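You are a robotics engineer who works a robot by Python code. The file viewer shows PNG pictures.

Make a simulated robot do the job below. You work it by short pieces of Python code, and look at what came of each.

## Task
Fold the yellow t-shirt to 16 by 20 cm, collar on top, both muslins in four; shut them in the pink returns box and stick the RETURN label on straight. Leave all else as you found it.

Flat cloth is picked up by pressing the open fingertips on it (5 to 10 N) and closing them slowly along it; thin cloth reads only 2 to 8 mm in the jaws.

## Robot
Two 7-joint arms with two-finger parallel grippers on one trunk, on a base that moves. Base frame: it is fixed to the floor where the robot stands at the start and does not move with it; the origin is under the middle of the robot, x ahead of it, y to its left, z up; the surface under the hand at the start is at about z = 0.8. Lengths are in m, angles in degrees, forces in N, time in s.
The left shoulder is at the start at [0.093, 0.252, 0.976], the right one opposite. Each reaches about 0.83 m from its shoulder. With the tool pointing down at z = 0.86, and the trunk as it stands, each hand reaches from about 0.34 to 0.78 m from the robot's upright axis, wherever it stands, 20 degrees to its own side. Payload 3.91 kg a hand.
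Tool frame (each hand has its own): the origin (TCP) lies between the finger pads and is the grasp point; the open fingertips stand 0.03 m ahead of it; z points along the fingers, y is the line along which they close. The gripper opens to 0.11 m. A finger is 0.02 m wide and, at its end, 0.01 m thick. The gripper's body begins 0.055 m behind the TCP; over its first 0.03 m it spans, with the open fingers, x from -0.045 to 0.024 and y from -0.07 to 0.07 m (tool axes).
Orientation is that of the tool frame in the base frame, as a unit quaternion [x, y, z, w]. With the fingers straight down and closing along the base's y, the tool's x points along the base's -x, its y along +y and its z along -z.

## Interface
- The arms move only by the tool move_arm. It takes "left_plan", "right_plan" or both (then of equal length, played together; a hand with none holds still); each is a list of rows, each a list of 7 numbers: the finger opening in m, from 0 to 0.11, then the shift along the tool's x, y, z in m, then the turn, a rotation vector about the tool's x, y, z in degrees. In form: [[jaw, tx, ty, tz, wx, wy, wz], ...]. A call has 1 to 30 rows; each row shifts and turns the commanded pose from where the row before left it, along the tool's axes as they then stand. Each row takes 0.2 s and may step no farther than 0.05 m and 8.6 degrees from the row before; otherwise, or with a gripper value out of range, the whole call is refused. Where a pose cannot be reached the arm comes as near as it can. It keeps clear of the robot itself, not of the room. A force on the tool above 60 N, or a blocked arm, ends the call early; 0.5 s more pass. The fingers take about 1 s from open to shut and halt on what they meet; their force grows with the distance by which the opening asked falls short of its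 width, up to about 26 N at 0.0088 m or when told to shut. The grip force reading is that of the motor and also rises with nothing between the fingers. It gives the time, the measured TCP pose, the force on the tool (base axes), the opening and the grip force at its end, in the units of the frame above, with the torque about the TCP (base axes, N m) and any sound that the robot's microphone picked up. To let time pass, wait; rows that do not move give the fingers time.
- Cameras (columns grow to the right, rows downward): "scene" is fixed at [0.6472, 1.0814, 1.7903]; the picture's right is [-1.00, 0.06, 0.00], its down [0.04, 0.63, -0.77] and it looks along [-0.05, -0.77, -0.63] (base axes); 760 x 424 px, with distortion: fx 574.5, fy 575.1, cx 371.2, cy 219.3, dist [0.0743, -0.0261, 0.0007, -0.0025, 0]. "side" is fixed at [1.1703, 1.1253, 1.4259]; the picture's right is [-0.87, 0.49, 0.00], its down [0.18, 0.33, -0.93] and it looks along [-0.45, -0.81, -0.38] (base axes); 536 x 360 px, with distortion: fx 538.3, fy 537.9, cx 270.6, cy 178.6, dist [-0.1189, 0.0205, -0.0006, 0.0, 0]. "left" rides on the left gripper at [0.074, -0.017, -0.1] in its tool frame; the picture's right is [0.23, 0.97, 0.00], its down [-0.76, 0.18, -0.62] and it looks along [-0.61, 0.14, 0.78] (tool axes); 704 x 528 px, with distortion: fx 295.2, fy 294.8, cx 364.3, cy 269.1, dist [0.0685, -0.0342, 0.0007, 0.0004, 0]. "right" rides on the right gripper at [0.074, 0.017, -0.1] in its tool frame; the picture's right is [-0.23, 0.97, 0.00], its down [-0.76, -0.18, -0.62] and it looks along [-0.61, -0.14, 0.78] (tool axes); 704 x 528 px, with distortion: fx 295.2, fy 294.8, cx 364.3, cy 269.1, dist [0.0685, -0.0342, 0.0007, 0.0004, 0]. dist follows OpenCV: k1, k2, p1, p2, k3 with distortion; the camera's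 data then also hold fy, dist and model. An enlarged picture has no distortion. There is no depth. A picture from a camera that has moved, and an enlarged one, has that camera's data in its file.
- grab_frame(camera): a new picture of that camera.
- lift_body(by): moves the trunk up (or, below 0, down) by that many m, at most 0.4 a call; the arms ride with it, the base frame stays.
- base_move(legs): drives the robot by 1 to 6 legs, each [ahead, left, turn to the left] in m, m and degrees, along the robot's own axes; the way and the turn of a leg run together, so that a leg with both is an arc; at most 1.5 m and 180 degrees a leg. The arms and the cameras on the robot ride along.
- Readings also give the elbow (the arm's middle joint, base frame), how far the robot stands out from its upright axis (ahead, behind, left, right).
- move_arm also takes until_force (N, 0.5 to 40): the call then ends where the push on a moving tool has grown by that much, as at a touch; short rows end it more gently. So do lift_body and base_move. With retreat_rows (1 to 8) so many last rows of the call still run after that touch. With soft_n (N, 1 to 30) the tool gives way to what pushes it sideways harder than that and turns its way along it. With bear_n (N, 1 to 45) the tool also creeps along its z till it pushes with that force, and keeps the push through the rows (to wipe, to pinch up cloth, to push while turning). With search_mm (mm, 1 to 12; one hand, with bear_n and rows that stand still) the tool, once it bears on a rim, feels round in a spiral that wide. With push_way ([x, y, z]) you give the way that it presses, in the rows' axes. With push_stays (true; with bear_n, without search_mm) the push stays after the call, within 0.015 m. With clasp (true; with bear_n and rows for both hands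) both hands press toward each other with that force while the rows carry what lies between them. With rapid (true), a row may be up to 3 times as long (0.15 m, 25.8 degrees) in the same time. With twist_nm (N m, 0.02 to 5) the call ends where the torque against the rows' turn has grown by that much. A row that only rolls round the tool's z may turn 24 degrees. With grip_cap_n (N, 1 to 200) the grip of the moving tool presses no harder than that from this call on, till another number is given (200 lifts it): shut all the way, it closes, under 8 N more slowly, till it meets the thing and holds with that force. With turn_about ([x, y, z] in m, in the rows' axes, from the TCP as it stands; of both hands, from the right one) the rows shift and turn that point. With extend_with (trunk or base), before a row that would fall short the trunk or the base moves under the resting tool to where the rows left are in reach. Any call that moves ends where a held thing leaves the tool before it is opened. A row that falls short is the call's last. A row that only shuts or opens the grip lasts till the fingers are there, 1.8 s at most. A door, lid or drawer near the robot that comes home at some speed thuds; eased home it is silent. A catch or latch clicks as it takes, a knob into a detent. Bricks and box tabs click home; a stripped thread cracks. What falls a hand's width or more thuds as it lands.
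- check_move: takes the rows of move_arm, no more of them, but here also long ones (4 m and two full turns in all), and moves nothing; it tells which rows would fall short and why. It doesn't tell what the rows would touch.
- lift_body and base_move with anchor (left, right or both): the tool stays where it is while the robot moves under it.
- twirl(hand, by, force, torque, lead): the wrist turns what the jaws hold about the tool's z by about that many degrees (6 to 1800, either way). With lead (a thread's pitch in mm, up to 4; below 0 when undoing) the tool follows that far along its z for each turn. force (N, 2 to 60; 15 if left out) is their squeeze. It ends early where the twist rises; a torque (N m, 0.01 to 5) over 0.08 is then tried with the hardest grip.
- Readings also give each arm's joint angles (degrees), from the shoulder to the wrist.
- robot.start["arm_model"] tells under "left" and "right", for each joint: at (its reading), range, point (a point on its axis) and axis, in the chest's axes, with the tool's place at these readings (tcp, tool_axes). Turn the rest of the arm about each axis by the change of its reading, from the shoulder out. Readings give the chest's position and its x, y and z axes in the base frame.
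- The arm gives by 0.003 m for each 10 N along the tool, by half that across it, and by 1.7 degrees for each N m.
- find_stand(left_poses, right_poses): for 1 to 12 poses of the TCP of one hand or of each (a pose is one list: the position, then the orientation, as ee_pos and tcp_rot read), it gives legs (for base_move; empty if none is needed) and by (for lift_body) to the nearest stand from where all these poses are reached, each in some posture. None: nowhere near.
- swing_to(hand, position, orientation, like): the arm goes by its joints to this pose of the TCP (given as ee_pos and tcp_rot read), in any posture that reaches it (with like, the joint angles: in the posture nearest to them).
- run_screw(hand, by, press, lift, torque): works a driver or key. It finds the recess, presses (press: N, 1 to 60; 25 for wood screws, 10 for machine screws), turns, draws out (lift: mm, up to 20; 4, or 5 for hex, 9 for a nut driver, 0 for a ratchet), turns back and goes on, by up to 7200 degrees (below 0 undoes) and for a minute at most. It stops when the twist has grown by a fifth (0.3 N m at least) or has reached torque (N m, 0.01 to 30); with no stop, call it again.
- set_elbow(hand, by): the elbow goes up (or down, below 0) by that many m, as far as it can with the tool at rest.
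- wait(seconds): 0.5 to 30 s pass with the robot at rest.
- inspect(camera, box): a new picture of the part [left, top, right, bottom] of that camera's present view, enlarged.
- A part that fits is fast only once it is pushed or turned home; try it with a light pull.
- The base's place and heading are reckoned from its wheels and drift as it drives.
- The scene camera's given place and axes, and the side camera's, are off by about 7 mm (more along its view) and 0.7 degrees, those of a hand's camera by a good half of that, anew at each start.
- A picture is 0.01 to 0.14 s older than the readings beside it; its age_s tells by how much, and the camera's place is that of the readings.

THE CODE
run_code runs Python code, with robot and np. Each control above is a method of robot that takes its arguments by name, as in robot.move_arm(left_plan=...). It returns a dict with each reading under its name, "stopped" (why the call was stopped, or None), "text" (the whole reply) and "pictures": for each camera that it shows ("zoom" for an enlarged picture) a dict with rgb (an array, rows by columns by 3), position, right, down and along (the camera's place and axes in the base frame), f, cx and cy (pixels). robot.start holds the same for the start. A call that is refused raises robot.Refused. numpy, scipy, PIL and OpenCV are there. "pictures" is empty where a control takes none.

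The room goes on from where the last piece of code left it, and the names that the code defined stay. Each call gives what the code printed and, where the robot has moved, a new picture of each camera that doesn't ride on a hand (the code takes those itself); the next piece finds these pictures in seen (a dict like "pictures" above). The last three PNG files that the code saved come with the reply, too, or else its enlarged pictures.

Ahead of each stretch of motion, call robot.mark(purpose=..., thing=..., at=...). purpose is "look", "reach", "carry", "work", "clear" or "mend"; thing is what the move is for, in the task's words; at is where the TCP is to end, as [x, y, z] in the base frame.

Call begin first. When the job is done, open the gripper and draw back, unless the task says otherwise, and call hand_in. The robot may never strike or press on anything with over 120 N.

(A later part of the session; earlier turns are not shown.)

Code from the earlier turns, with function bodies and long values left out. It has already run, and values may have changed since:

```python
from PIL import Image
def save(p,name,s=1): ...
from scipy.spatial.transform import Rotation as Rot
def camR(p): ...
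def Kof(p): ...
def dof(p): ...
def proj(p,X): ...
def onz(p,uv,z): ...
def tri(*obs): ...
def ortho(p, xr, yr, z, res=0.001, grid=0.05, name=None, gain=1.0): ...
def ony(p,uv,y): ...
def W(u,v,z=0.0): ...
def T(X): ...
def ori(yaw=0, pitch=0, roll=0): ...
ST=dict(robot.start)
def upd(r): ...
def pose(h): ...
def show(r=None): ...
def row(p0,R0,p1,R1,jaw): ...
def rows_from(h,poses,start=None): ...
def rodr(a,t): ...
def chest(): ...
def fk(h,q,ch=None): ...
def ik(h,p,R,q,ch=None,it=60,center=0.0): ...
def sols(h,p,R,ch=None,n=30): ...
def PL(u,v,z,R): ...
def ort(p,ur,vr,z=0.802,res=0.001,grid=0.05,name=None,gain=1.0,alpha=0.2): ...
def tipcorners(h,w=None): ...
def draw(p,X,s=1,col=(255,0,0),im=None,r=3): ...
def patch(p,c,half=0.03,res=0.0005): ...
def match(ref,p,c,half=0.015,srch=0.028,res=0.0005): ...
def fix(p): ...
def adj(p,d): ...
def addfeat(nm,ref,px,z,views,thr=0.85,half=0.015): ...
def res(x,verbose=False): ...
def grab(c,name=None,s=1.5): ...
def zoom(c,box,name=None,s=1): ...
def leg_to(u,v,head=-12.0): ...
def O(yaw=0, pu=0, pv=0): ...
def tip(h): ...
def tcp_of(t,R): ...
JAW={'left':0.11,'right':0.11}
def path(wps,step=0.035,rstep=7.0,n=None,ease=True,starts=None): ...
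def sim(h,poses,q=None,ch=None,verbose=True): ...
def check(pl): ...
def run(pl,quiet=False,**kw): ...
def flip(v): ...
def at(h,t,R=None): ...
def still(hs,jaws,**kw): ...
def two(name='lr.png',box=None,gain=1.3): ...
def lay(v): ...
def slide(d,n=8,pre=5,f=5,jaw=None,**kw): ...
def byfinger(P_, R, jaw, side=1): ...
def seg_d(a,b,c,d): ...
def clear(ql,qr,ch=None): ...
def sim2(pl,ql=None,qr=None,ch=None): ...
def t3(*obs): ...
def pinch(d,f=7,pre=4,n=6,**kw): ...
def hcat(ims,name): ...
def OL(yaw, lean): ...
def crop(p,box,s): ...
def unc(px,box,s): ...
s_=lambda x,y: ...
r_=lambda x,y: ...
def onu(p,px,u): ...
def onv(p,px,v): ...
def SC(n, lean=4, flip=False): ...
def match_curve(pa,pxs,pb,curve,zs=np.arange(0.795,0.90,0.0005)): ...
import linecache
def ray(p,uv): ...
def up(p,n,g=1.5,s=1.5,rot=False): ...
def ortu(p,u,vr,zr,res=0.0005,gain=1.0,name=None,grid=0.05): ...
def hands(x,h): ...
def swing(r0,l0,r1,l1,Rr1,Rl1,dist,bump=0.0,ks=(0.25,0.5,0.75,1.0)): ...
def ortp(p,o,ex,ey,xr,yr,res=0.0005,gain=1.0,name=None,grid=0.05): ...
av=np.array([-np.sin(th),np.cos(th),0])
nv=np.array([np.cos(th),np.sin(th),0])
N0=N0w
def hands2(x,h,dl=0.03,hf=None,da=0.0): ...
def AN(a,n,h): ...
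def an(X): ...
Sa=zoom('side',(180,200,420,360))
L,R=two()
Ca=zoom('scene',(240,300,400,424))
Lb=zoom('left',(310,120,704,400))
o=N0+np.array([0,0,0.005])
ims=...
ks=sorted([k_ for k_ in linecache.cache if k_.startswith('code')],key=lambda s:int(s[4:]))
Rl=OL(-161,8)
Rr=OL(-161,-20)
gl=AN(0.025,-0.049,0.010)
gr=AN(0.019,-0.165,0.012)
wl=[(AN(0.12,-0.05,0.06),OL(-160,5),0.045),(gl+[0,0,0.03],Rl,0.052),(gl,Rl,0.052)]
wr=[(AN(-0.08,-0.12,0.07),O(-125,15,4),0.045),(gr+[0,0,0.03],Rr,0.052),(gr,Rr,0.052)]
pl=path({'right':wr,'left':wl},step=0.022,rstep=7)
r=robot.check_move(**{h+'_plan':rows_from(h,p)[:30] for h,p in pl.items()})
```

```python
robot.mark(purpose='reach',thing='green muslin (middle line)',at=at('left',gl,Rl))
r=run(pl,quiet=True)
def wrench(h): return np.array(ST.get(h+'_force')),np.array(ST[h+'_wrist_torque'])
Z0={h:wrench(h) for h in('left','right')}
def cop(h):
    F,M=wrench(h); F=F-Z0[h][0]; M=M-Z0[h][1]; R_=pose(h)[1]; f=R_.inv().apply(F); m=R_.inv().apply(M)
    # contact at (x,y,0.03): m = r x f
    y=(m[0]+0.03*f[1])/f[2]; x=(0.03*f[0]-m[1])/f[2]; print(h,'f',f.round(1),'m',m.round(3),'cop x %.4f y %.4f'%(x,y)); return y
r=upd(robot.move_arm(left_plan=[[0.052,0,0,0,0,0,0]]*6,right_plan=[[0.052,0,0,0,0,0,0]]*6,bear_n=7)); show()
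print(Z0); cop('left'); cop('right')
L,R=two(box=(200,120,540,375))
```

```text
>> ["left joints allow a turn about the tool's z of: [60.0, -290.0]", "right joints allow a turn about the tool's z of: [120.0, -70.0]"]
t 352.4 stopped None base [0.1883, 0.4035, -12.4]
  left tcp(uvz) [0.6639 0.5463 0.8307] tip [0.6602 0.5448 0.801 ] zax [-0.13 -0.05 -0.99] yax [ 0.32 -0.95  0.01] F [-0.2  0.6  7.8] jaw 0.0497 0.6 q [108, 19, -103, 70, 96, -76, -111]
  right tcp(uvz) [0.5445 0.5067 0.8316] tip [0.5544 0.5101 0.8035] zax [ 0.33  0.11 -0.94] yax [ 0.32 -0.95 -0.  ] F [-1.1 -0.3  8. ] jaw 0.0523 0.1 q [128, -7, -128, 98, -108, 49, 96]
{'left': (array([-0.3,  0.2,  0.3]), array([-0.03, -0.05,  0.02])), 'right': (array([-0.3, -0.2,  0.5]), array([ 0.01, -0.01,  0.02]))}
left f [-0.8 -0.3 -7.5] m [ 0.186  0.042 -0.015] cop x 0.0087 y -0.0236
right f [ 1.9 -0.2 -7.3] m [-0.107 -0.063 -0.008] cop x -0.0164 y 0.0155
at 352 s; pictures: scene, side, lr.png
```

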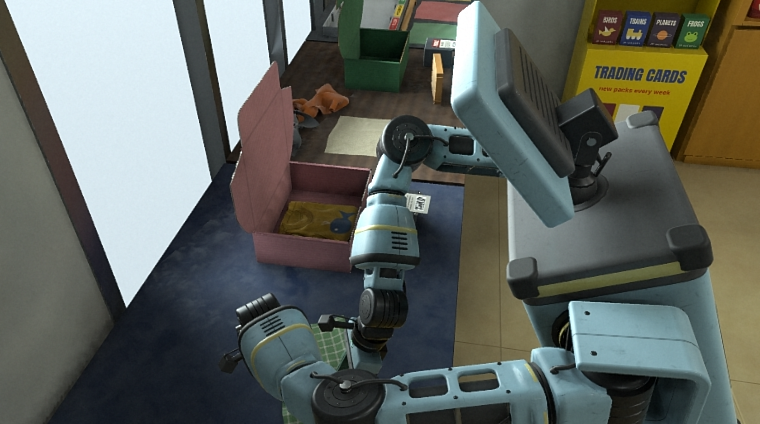

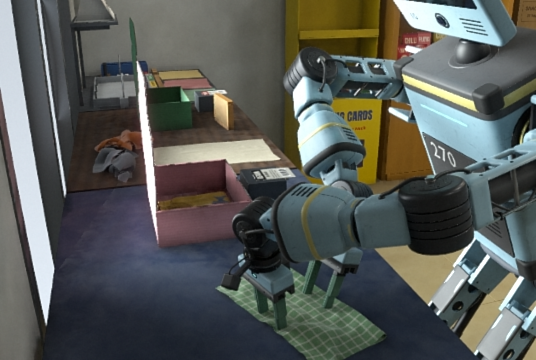

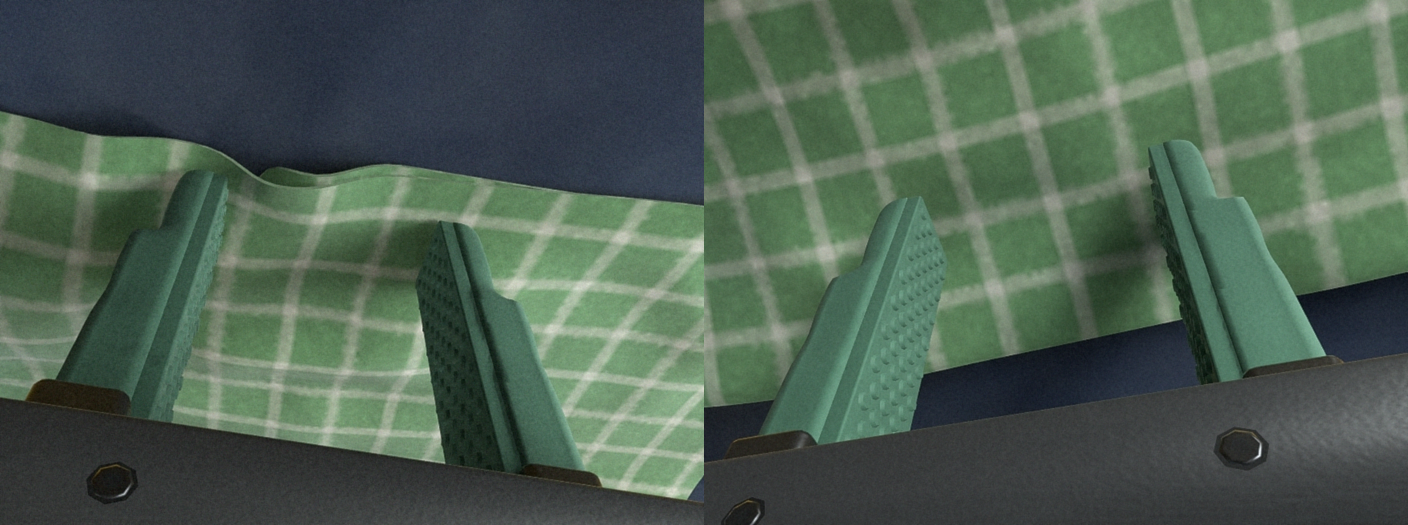

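```python
def pinch2(cor,j0,f=7,n=9,shift=None):
    plans={}
    for h,c in cor.items():
        js=list(np.linspace(j0[h],0.013,n)[1:])+[0.0]; t=pose(h)[1].inv().apply(W(*shift[h]))/n if shift and h in shift else np.zeros(3)
        plans[h+'_plan']=[[j0[h],0,0,0,float(c),0,0],[j0[h],0,0,0,0,0,0]]+[[float(j),*map(float,t),0,0,0] for j in js]+[[0,0,0,0,0,0,0]]*3; JAW[h]=0.0
    r=upd(robot.move_arm(**plans,bear_n=f)); show(); return r
robot.mark(purpose='work',thing='green muslin (pinch the middle line)',at=at('left',tip('left')))
r=pinch2({'left':0.7,'right':-0.4},{'left':0.052,'right':0.052})
L,R=two(box=(200,120,540,375)); Sa=zoom('side',(200,240,400,360)); up(Sa,'a.png',1.2,2.0);
```

```text
t 360.7 stopped None base [0.1883, 0.4035, -12.4]
  left tcp(uvz) [0.6638 0.5457 0.8307] tip [0.6598 0.5446 0.801 ] zax [-0.13 -0.04 -0.99] yax [ 0.33 -0.94 -0.01] F [ 0.1 -0.6  5.8] jaw 0.0042 3.4 q [108, 19, -103, 70, 96, -77, -111]
  right tcp(uvz) [0.5453 0.5065 0.8316] tip [0.5551 0.5098 0.8034] zax [ 0.33  0.11 -0.94] yax [ 0.32 -0.95  0.  ] F [ 0.  -0.5  7.7] jaw 0.0018 26.0 q [127, -7, -128, 98, -108, 49, 96]
at 361 s; pictures: scene, side, lr.png, a.png
```

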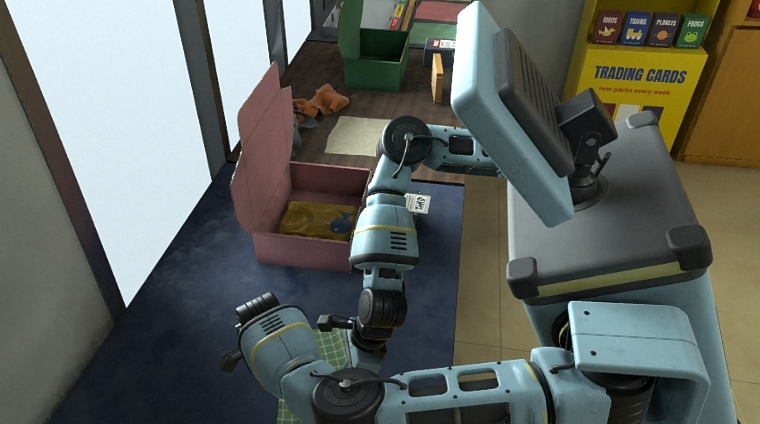

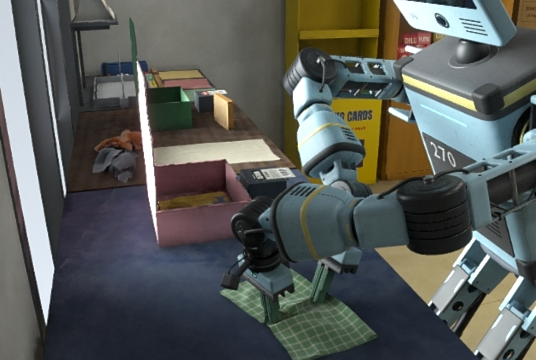

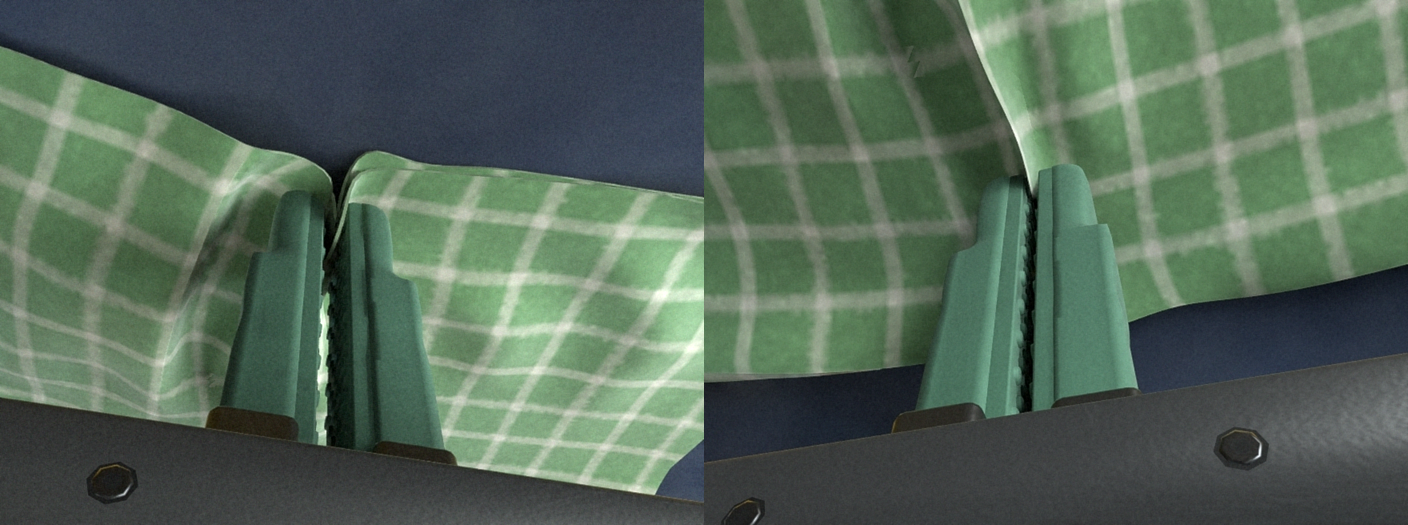

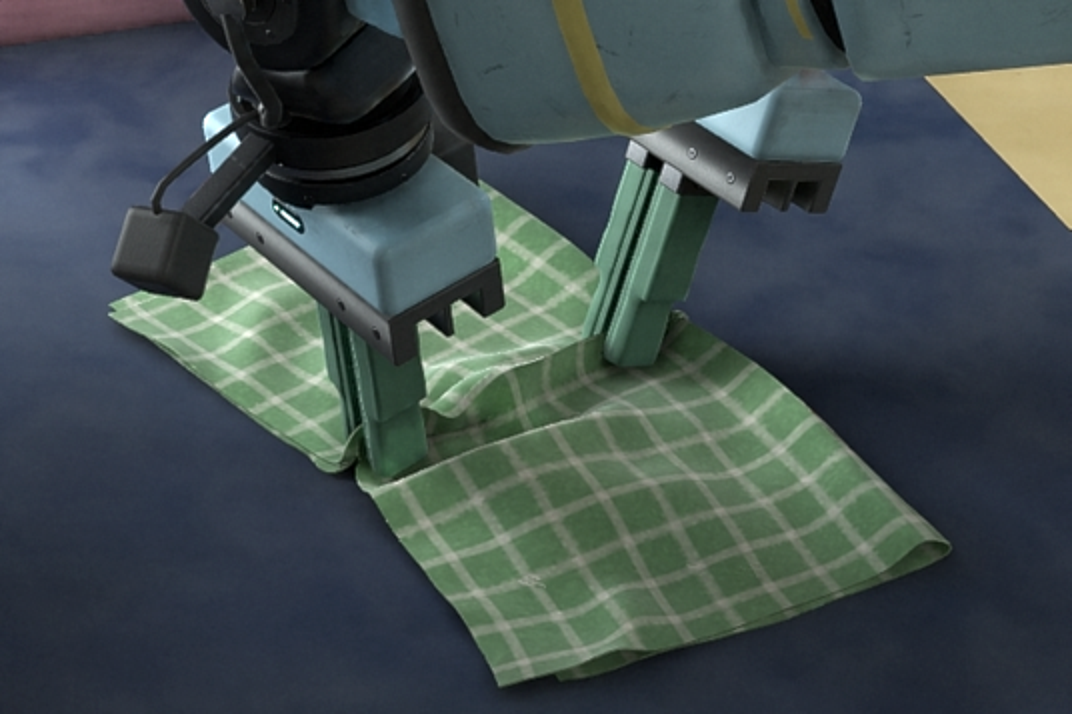

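```python
l0=tip('left'); r0=tip('right')
robot.mark(purpose='work',thing='green muslin (second fold)',at=at('left',l0+[0,0,0.05]))
pl=path({'left':[(l0+[0,0,0.003],None,0.0)],'right':[(r0+[0,0,0.002],None,0.0)]},n=3,ease=False)
r=run(pl)
if ST['left_grip_force']>20:
    pl=path({'left':[(l0+[0,0,0.055],None,0.0)],'right':[(r0+[0,0,0.053],None,0.0)]},step=0.014); r=run(pl)
L,R=two(box=(200,120,540,375)); Sa=zoom('side',(200,230,400,360)); up(Sa,'a.png',1.2,2.0);
```

```text
>> ["left joints allow a turn about the tool's z of: [60.0, -290.0]", "right joints allow a turn about the tool's z of: [120.0, -90.0]"]
t 361.6 stopped None base [0.1883, 0.4035, -12.4]
  left tcp(uvz) [0.6641 0.5459 0.8309] tip [0.66   0.5449 0.8012] zax [-0.14 -0.03 -0.99] yax [ 0.33 -0.95 -0.01] F [-1.2 -0.1  2. ] jaw 0.0039 2.8 q [108, 19, -102, 70, 96, -77, -111]
  right tcp(uvz) [0.5453 0.5065 0.8316] tip [0.5551 0.5098 0.8034] zax [ 0.33  0.11 -0.94] yax [ 0.32 -0.95  0.  ] F [-0.6 -0.1  4.8] jaw 0.0018 25.9 q [126, -5, -126, 98, -109, 52, 95]
at 362 s; pictures: scene, side, lr.png, a.png
```

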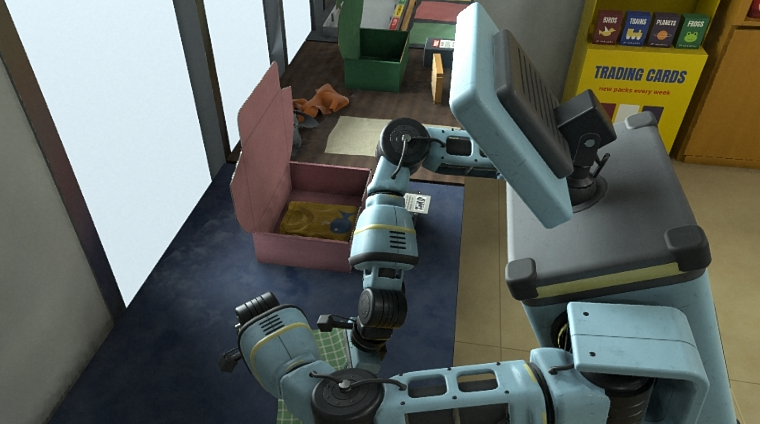

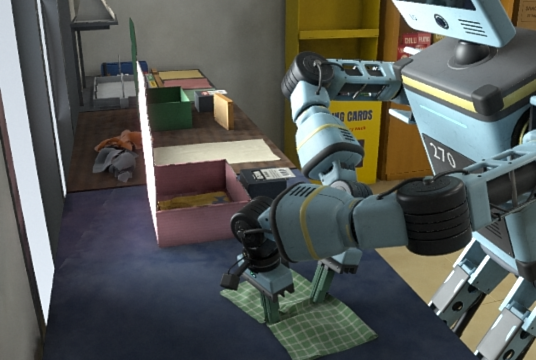

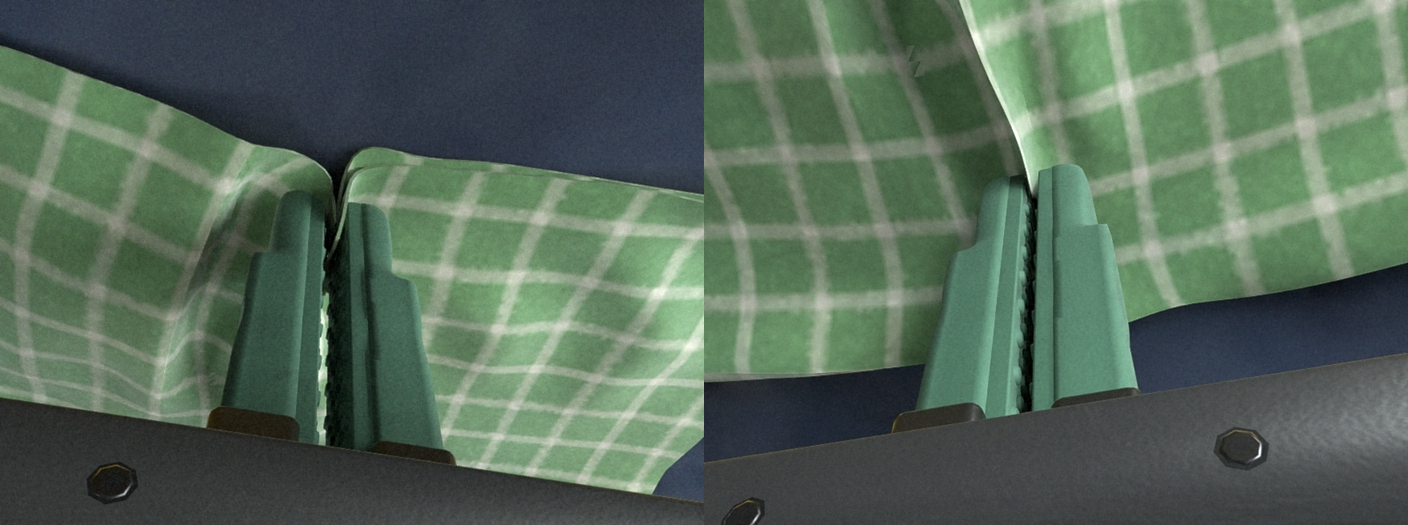

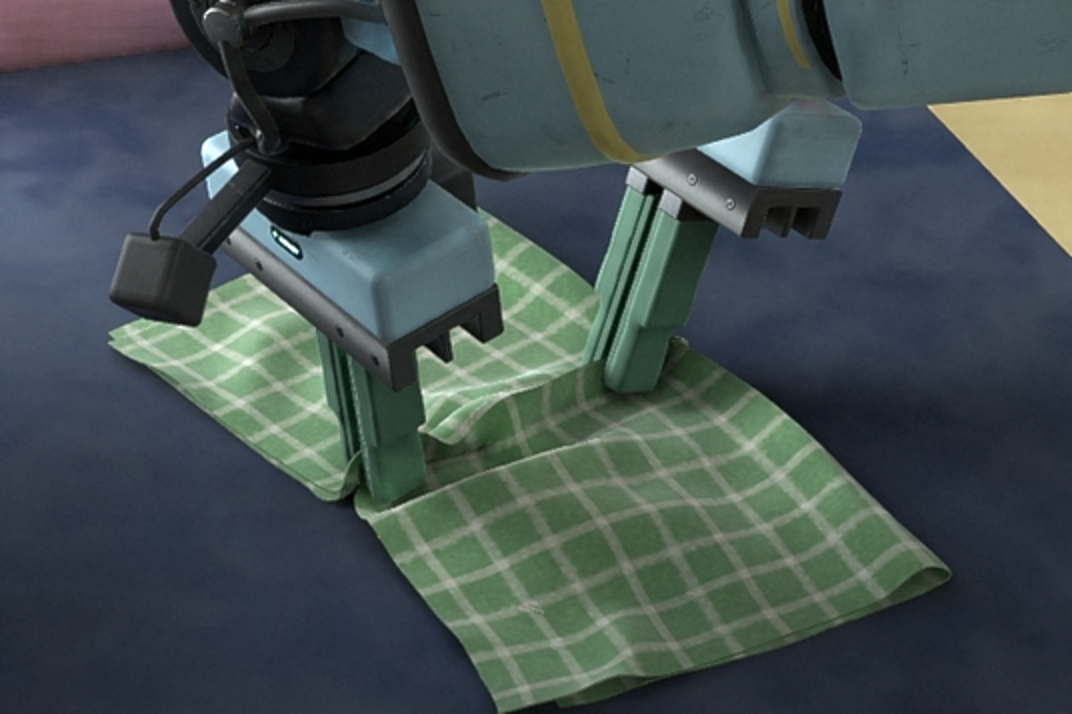

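```python
pl=path({'left':[(l0+[0,0,0.009],None,0.0)],'right':[(r0+[0,0,0.007],None,0.0)]},n=3,ease=False)
r=run(pl); print(r['text'][-600:])
L,R=two(box=(250,140,470,305))
```

```text
>> ["left joints allow a turn about the tool's z of: [60.0, -290.0]", "right joints allow a turn about the tool's z of: [120.0, -100.0]"]
t 362.8 stopped None base [0.1883, 0.4035, -12.4]
  left tcp(uvz) [0.6643 0.5457 0.8394] tip [0.6601 0.5447 0.8097] zax [-0.14 -0.03 -0.99] yax [ 0.33 -0.95 -0.01] F [-0.4  0.   0.3] jaw 0.0029 26.4 q [109, 19, -102, 70, 97, -78, -110]
  right tcp(uvz) [0.5457 0.5062 0.8367] tip [0.5554 0.5095 0.8085] zax [ 0.33  0.11 -0.94] yax [ 0.32 -0.95  0.  ] F [0.2 0.  0.2] jaw 0.0018 25.7 q [126, -5, -125, 99, -108, 52, 94]
: [0.2, 0.0, 0.2]
right_wrist_torque: [-0.01, 0.02, 0.0]
right_gripper_width: 0.0018
right_grip_force: 25.7
right_joint angles: [126.5, -5.1, -125.2, 98.9, -108.3, 51.9, 94.5]
right_elbow: [0.5259, 0.1299, 1.1968]
left joints allow a turn about the tool's z of: [60.0, -290.0]
right joints allow a turn about the tool's z of: [120.0, -100.0]
trunk travel left (down, up): [-0.415, 0.099]
robot x, y, heading: [0.1883, 0.4035, -12.4]
stands out: [0.66, 0.28, 0.41, 0.31]
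chest position: [0.2317, 0.3971, 1.1593]
chest axes: [[0.8822, -0.1935, -0.4293], [0.2142, 0.9768, 0.0], [0.4194, -0.092, 0.9031]]
at 363 s; pictures: scene, side, lr.png
```

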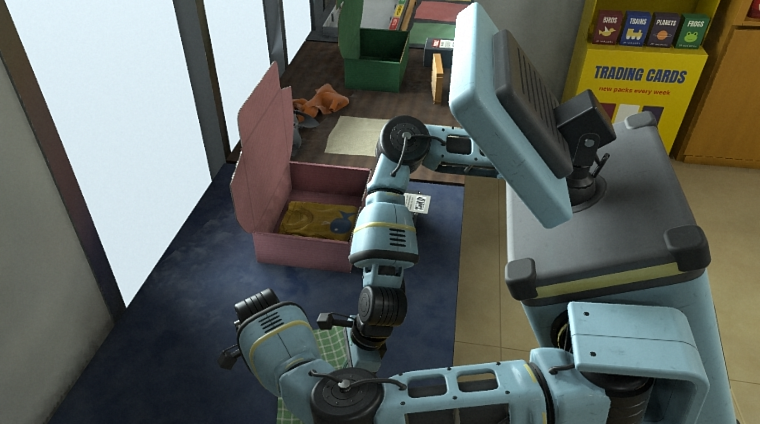

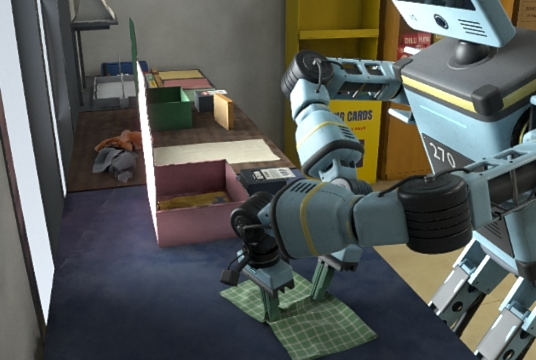

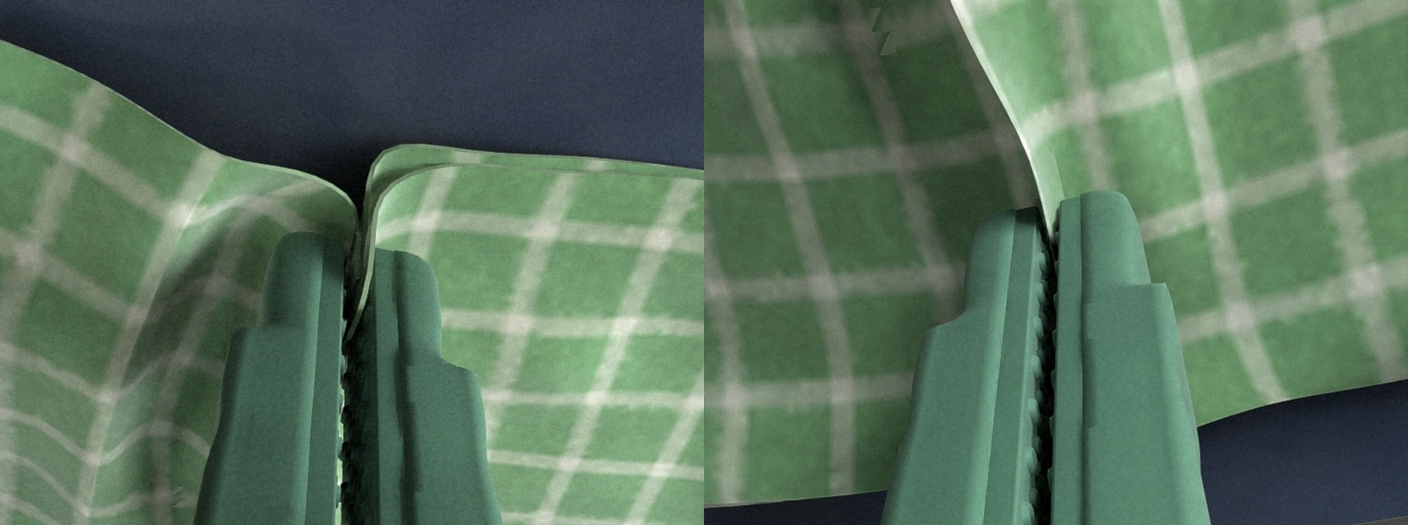

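```python
l0=tip('left'); r0=tip('right'); c0=(l0+r0)/2; sp=np.linalg.norm(l0-r0); ph0=np.degrees(np.arctan2(*(l0-r0)[[1,0]])); print(c0,sp,ph0)
def pair(c,ph,pitch=0,ll=8,lr=-20,s=None,dz=0.0):
    s=s or sp; d=np.array([np.cos(np.radians(ph)),np.sin(np.radians(ph)),0]); Rp=Rot.from_rotvec(W(*d)*np.radians(-pitch))
    c=np.array(c,float); return (c-d*s/2-[0,0,dz/2],Rp*OL(ph-180,lr),0.0),(c+d*s/2+[0,0,dz/2],Rp*OL(ph-180,ll),0.0)
def pairpath(L_,**kw): return path({'right':[p[0] for p in L_],'left':[p[1] for p in L_]},**kw)
print(T(pair(c0,90,20)[0][1].apply([0,0,1])))
ws=[pair(c0+[0,0,0.08],ph0),pair(c0+[0,0,0.155],ph0+3),pair((0.615,0.505,1.02),45),pair((0.62,0.47,1.06),70),pair((0.625,0.445,1.075),90)]
pl=pairpath(ws,step=0.018,rstep=5); print(len(pl['left'])); sim2(pl); r=check(pl)
if 'every row' in r['text']:
    robot.mark(purpose='work',thing='green muslin (second fold, hanging)',at=at('left',ws[-1][1][0],ws[-1][1][1]))
    r=run(pl); L,R=two(); Sa=zoom('side',(200,100,400,280)); up(Sa,'a.png',1.2,2.0);
```

```text
[0.60778586 0.52708494 0.80911181] 0.1104639561012641 18.60689793281157
[ 0.3213938   0.34202014 -0.88302222]
24
left maxerr 0.0000 at 2 min margin 21 at 14 qmin [ 108.   20.  -98.   71.   93.  -94. -110.] qmax [130.  25. -86.  86. 107. -81. -25.] elbow zmin 1.10
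right maxerr 0.0000 at 9 min margin 23 at 0 qmin [ 116.   -0. -117.   89. -114.   61.  -26.] qmax [126.  27. -82. 106. -72.  84.  90.] elbow zmin 1.14
clear min 0.036 at 11 of 24
every row is in reach
>> ["left joints allow a turn about the tool's z of: [150.0, -220.0]", "right joints allow a turn about the tool's z of: [230.0, -140.0]"]
t 367.9 stopped None base [0.1883, 0.4035, -12.4]
  left tcp(uvz) [0.624  0.5056 1.1045] tip [0.624  0.5013 1.0748] zax [ 0.   -0.14 -0.99] yax [ 1. -0.  0.] F [-0.2 -0.6  0.2] jaw 0.0029 25.3 q [136, 24, -95, 87, 112, -86, -27]
  right tcp(uvz) [0.6243 0.38   1.1031] tip [0.6244 0.3904 1.075 ] zax [ 0.    0.35 -0.94] yax [1. 0. 0.] F [-0.1  0.8  0.3] jaw 0.0018 26.4 q [133, 27, -94, 89, -64, 77, -29]
at 368 s; pictures: scene, side, lr.png, a.png
```

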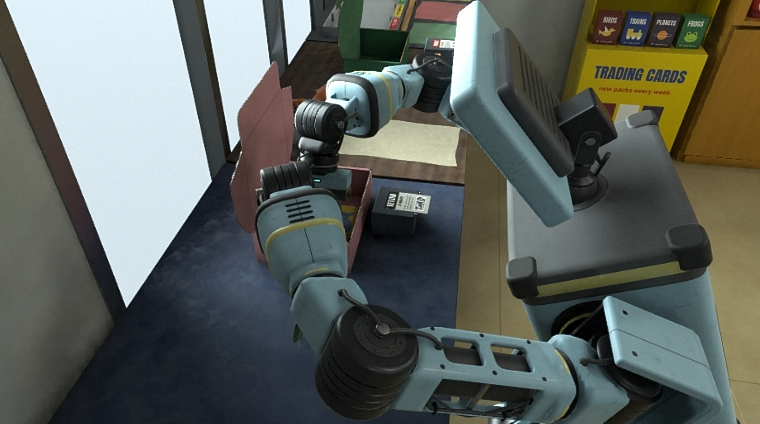

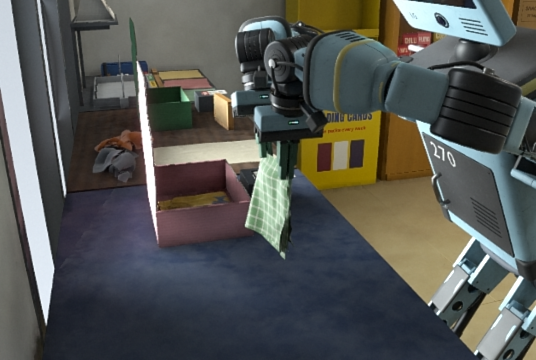

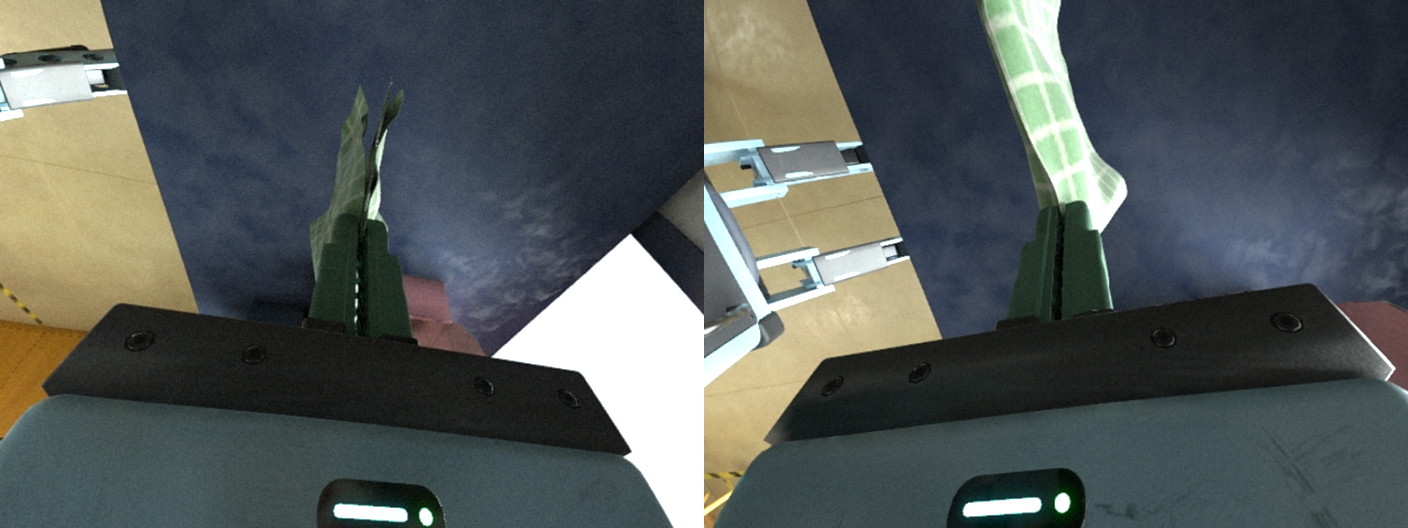

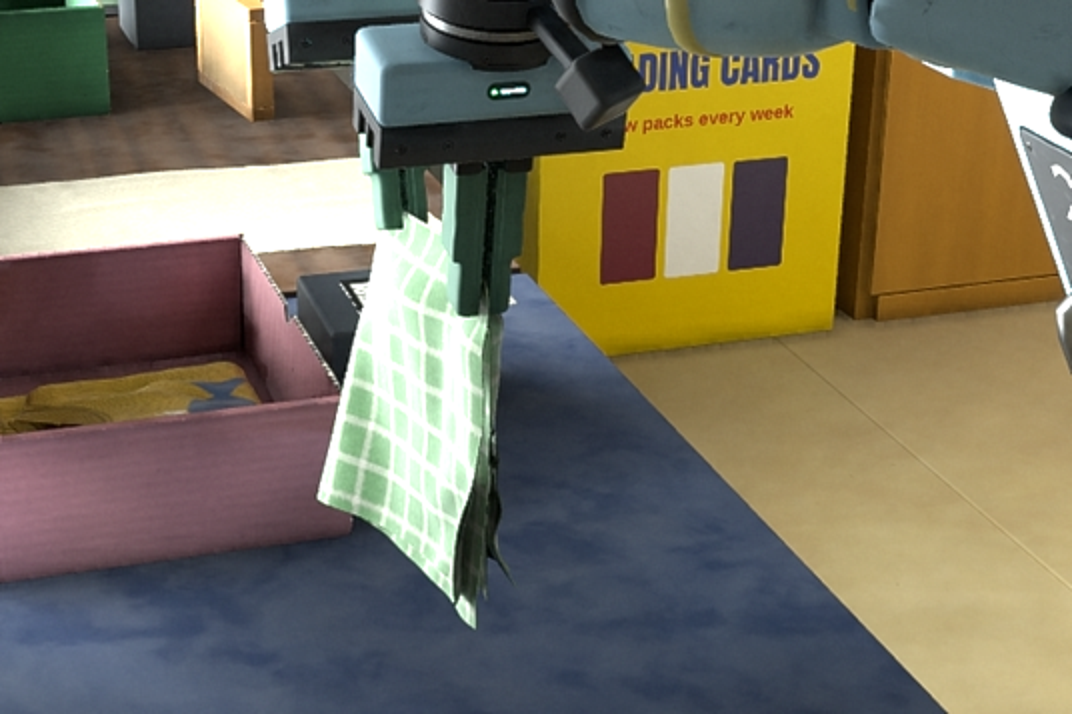

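```python
t3((Sa,(512/2,582/2)),(L,(360,87))); t3((Sa,(474/2,628/2)),(L,(402,90))); t3((Sa,(318/2,498/2)),(R,(1126-704,188)))
lg=leg_to(0.14,0.04); print(lg)
robot.mark(purpose='carry',thing='green muslin',at=at('left',(0.665,0.10,1.075)))
r=upd(robot.base_move(legs=[lg])); show(); print(T(np.r_[ST['robot x, y, heading'][:2],0]))
L,R=two(); Sa=zoom('side',(130,60,330,260)); up(Sa,'a.png',1.2,2.0);
```

```text
[0.614  0.5287 0.9432] [0.0009, 0.0009]
[0.6407 0.5331 0.9276] [0.0057, 0.0057]
[0.6706 0.3856 0.926 ] [0.0012, 0.0012]
[0.04108174691921332, -0.3936921245152538, 0.40000000000000036]
t 372.2 stopped None base [0.1469, 0.0193, -12.3]
  left tcp(uvz) [0.6636 0.1194 1.1044] tip [0.6636 0.115  1.0747] zax [ 0.   -0.14 -0.99] yax [ 1. -0.  0.] F [-0.4 -1.   0.4] jaw 0.0029 26.1 q [136, 24, -95, 87, 112, -86, -27]
  right tcp(uvz) [ 0.6636 -0.0067  1.1027] tip [0.6636 0.0037 1.0746] zax [ 0.    0.35 -0.94] yax [ 1. -0.  0.] F [-0.   0.7  0.4] jaw 0.0018 25.6 q [133, 27, -94, 89, -64, 77, -29]
[0.13967719 0.04942048 0.        ]
at 372 s; pictures: scene, side, lr.png, a.png
```

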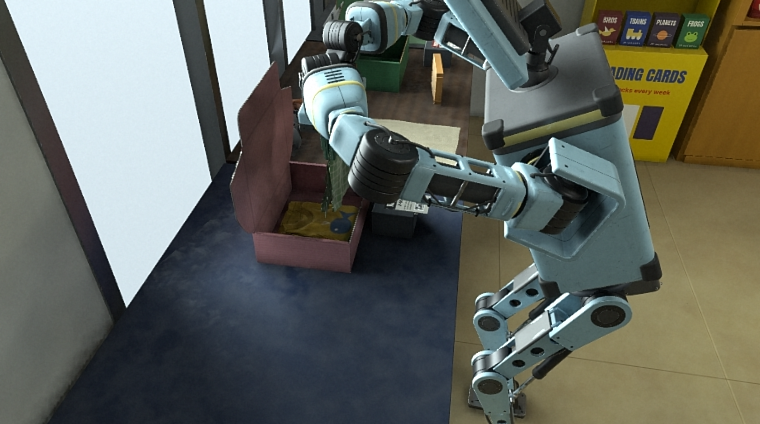

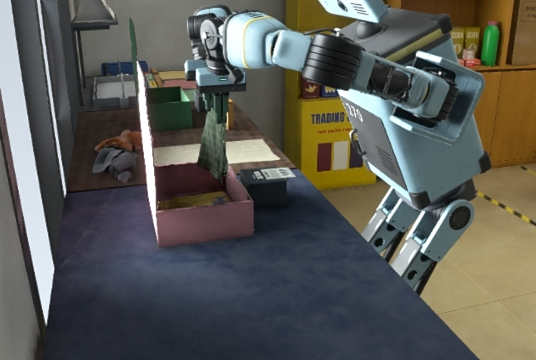

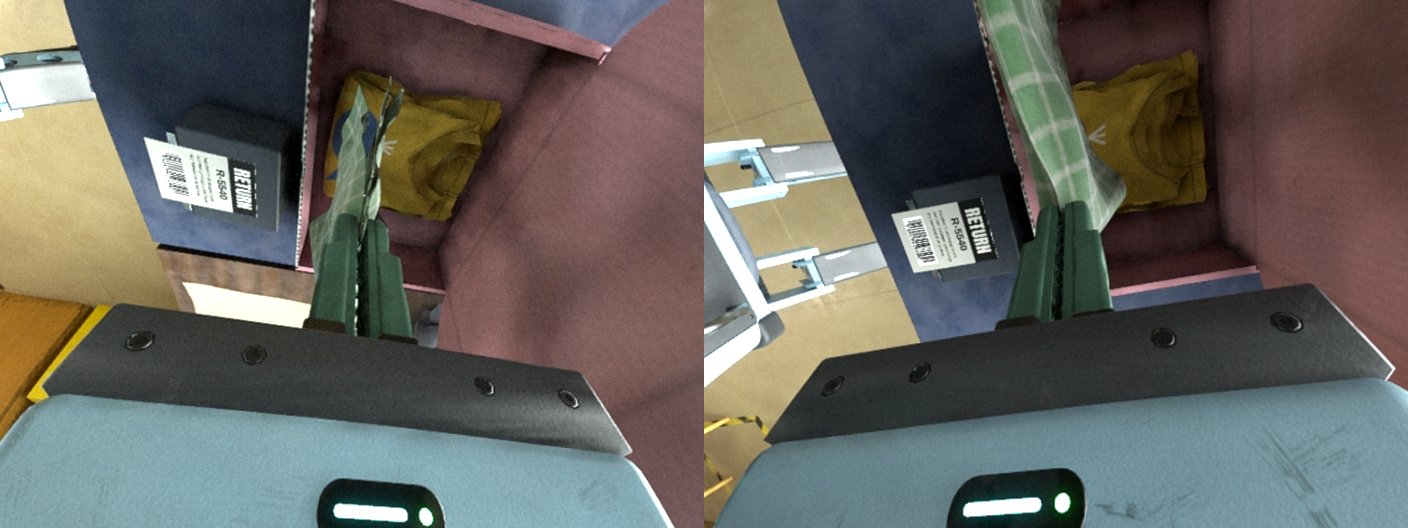

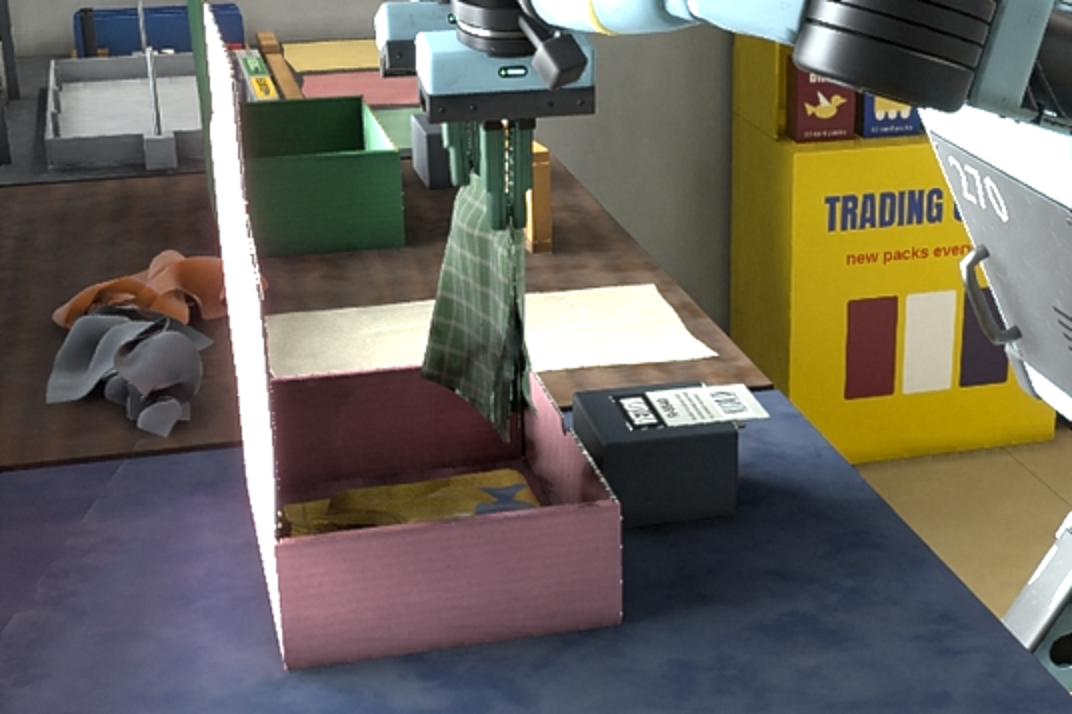

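```python
hcat([ort(L,(0.58,0.87),(-0.15,0.23),z=0.893,res=0.0006,grid=0.02,gain=1.6),ort(R,(0.58,0.87),(-0.15,0.23),z=0.893,res=0.0006,grid=0.02,gain=1.6)],'o.png')
vc=0.037
w1=[pair((0.73,0.048,1.05),90,16),pair((0.778,vc,1.015),90,29),pair((0.793,vc,0.99),90,32)]
w2=[pair((0.778,vc,0.972),90,29),pair((0.742,vc,0.936),90,21),pair((0.688,vc,0.878),90,8),pair((0.657,vc,0.846),90,0)]
pl=pairpath(w1,step=0.018,rstep=4.5); print(len(pl['left'])); A_,B_=sim2(pl); r=check(pl)
pl2=pairpath(w2,step=0.014,rstep=4,starts={'right':w1[-1][0],'left':w1[-1][1]}); sim2(pl2,A_[-1],B_[-1])
def body(pl):
    out=[]
    for h,ps in pl.items():
        P_=np.array([[T(p+R_.apply([x,y,z])) for x in(-0.045,0.024) for y in(-0.07,0.07) for z in(-0.055,-0.085)] for p,R_,j in ps]); out.append((h,'umax %.3f zmin %.3f'%(P_[...,0].max(),P_[...,2].min())))
    print(out)
body(pl); body(pl2)
```

```text
11
left maxerr 0.0000 at 0 min margin 27 at 0 qmin [115.  21. -91.  86.  64. -88. -26.] qmax [133.  24. -86.  87. 108. -73. -23.] elbow zmin 1.15
right maxerr 0.0000 at 2 min margin 37 at 0 qmin [ 114.   27.  -91.   89. -108.   60.  -32.] qmax [131.  30. -86.  90. -68.  78. -28.] elbow zmin 1.15
clear min 0.038 at 5 of 11
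every row is in reach
left maxerr 0.0000 at 6 min margin 35 at 15 qmin [103.  21. -88.  87.  63. -80. -24.] qmax [114.  22. -84.  91.  82. -74. -21.] elbow zmin 1.09
right maxerr 0.0000 at 6 min margin 47 at 15 qmin [ 101.   30.  -88.   90. -108.   60.  -32.] qmax [114.  32. -86.  95. -93.  68. -29.] elbow zmin 1.08
clear min 0.038 at 0 of 16
[('right', 'umax 0.818 zmin 1.008'), ('left', 'umax 0.810 zmin 1.021')]
[('right', 'umax 0.816 zmin 0.910'), ('left', 'umax 0.807 zmin 0.927')]
at 372 s; pictures: scene, side, o.png
```

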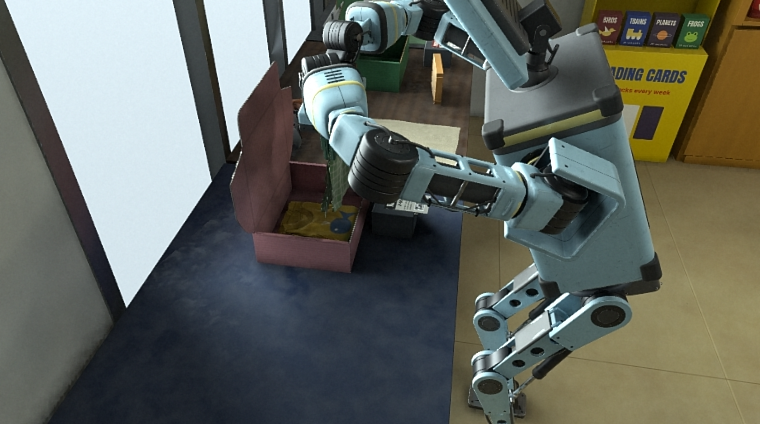

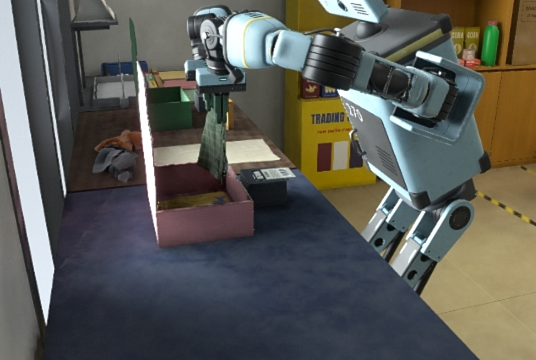

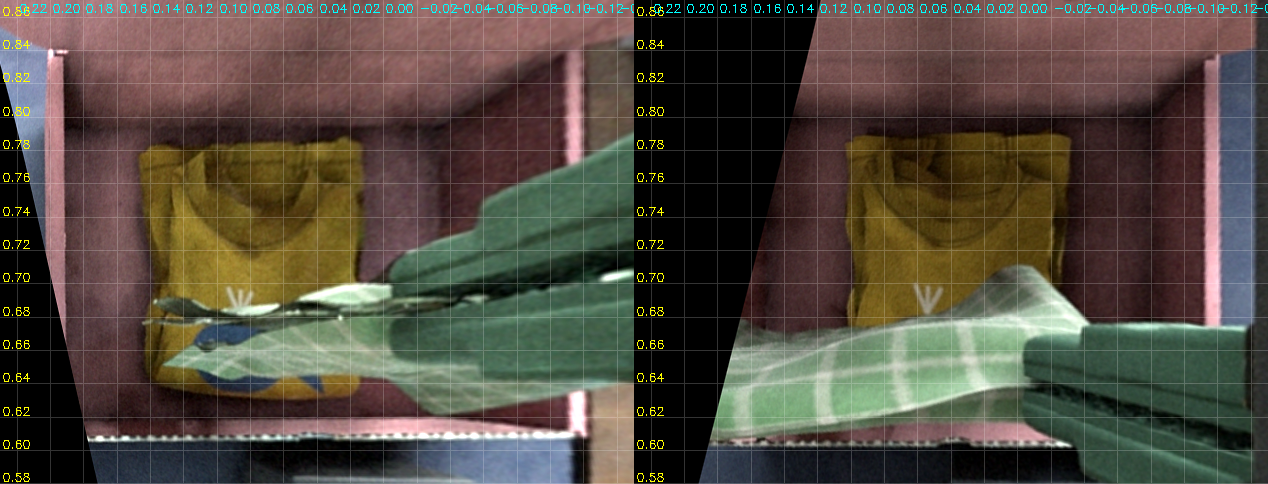

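```python
robot.mark(purpose='carry',thing='green muslin',at=at('left',w2[-1][1][0],w2[-1][1][1]))
r=run(pl)
La,Ra=two('a.png')
ok=r['stopped'] is None and max(np.linalg.norm(ST[h+'_force']) for h in('left','right'))<3
if ok:
    pl2=pairpath(w2,step=0.014,rstep=4); r=run(pl2)
    L,R=two('b.png',gain=1.8)
```

```text
>> ["left joints allow a turn about the tool's z of: [150.0, -240.0]", "right joints allow a turn about the tool's z of: [210.0, -140.0]"]
t 374.9 stopped None base [0.1469, 0.0195, -12.3]
  left tcp(uvz) [0.7769 0.0971 1.0156] tip [0.7925 0.093  0.9904] zax [ 0.52 -0.14 -0.84] yax [ 0.85 -0.    0.53] F [ 0.6 -0.2  0.9] jaw 0.0029 26.0 q [129, 19, -106, 86, 76, -60, -18]
  right tcp(uvz) [ 0.7778 -0.0271  1.0136] tip [ 0.7927 -0.0167  0.9897] zax [ 0.5   0.35 -0.8 ] yax [0.85 0.   0.53] F [-0.1 -0.   0.5] jaw 0.0018 25.8 q [126, 29, -103, 90, -99, 49, -29]
>> ["left joints allow a turn about the tool's z of: [150.0, -190.0]", "right joints allow a turn about the tool's z of: [230.0, -140.0]"]
t 378.8 stopped None base [0.1469, 0.0195, -12.3]
  left tcp(uvz) [0.657  0.0958 0.8759] tip [0.6572 0.0914 0.8462] zax [ 0.01 -0.15 -0.99] yax [1.   0.   0.01] F [-0.2 -0.4  0.8] jaw 0.0029 25.9 q [116, 20, -106, 90, 94, -66, -21]
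  right tcp(uvz) [ 0.6579 -0.0294  0.8745] tip [ 0.658  -0.0191  0.8463] zax [ 0.    0.34 -0.94] yax [ 1.   -0.01  0.  ] F [0.1 0.4 0.5] jaw 0.0018 25.8 q [114, 30, -105, 94, -82, 56, -30]
at 379 s; pictures: scene, side, a.png, b.png
```

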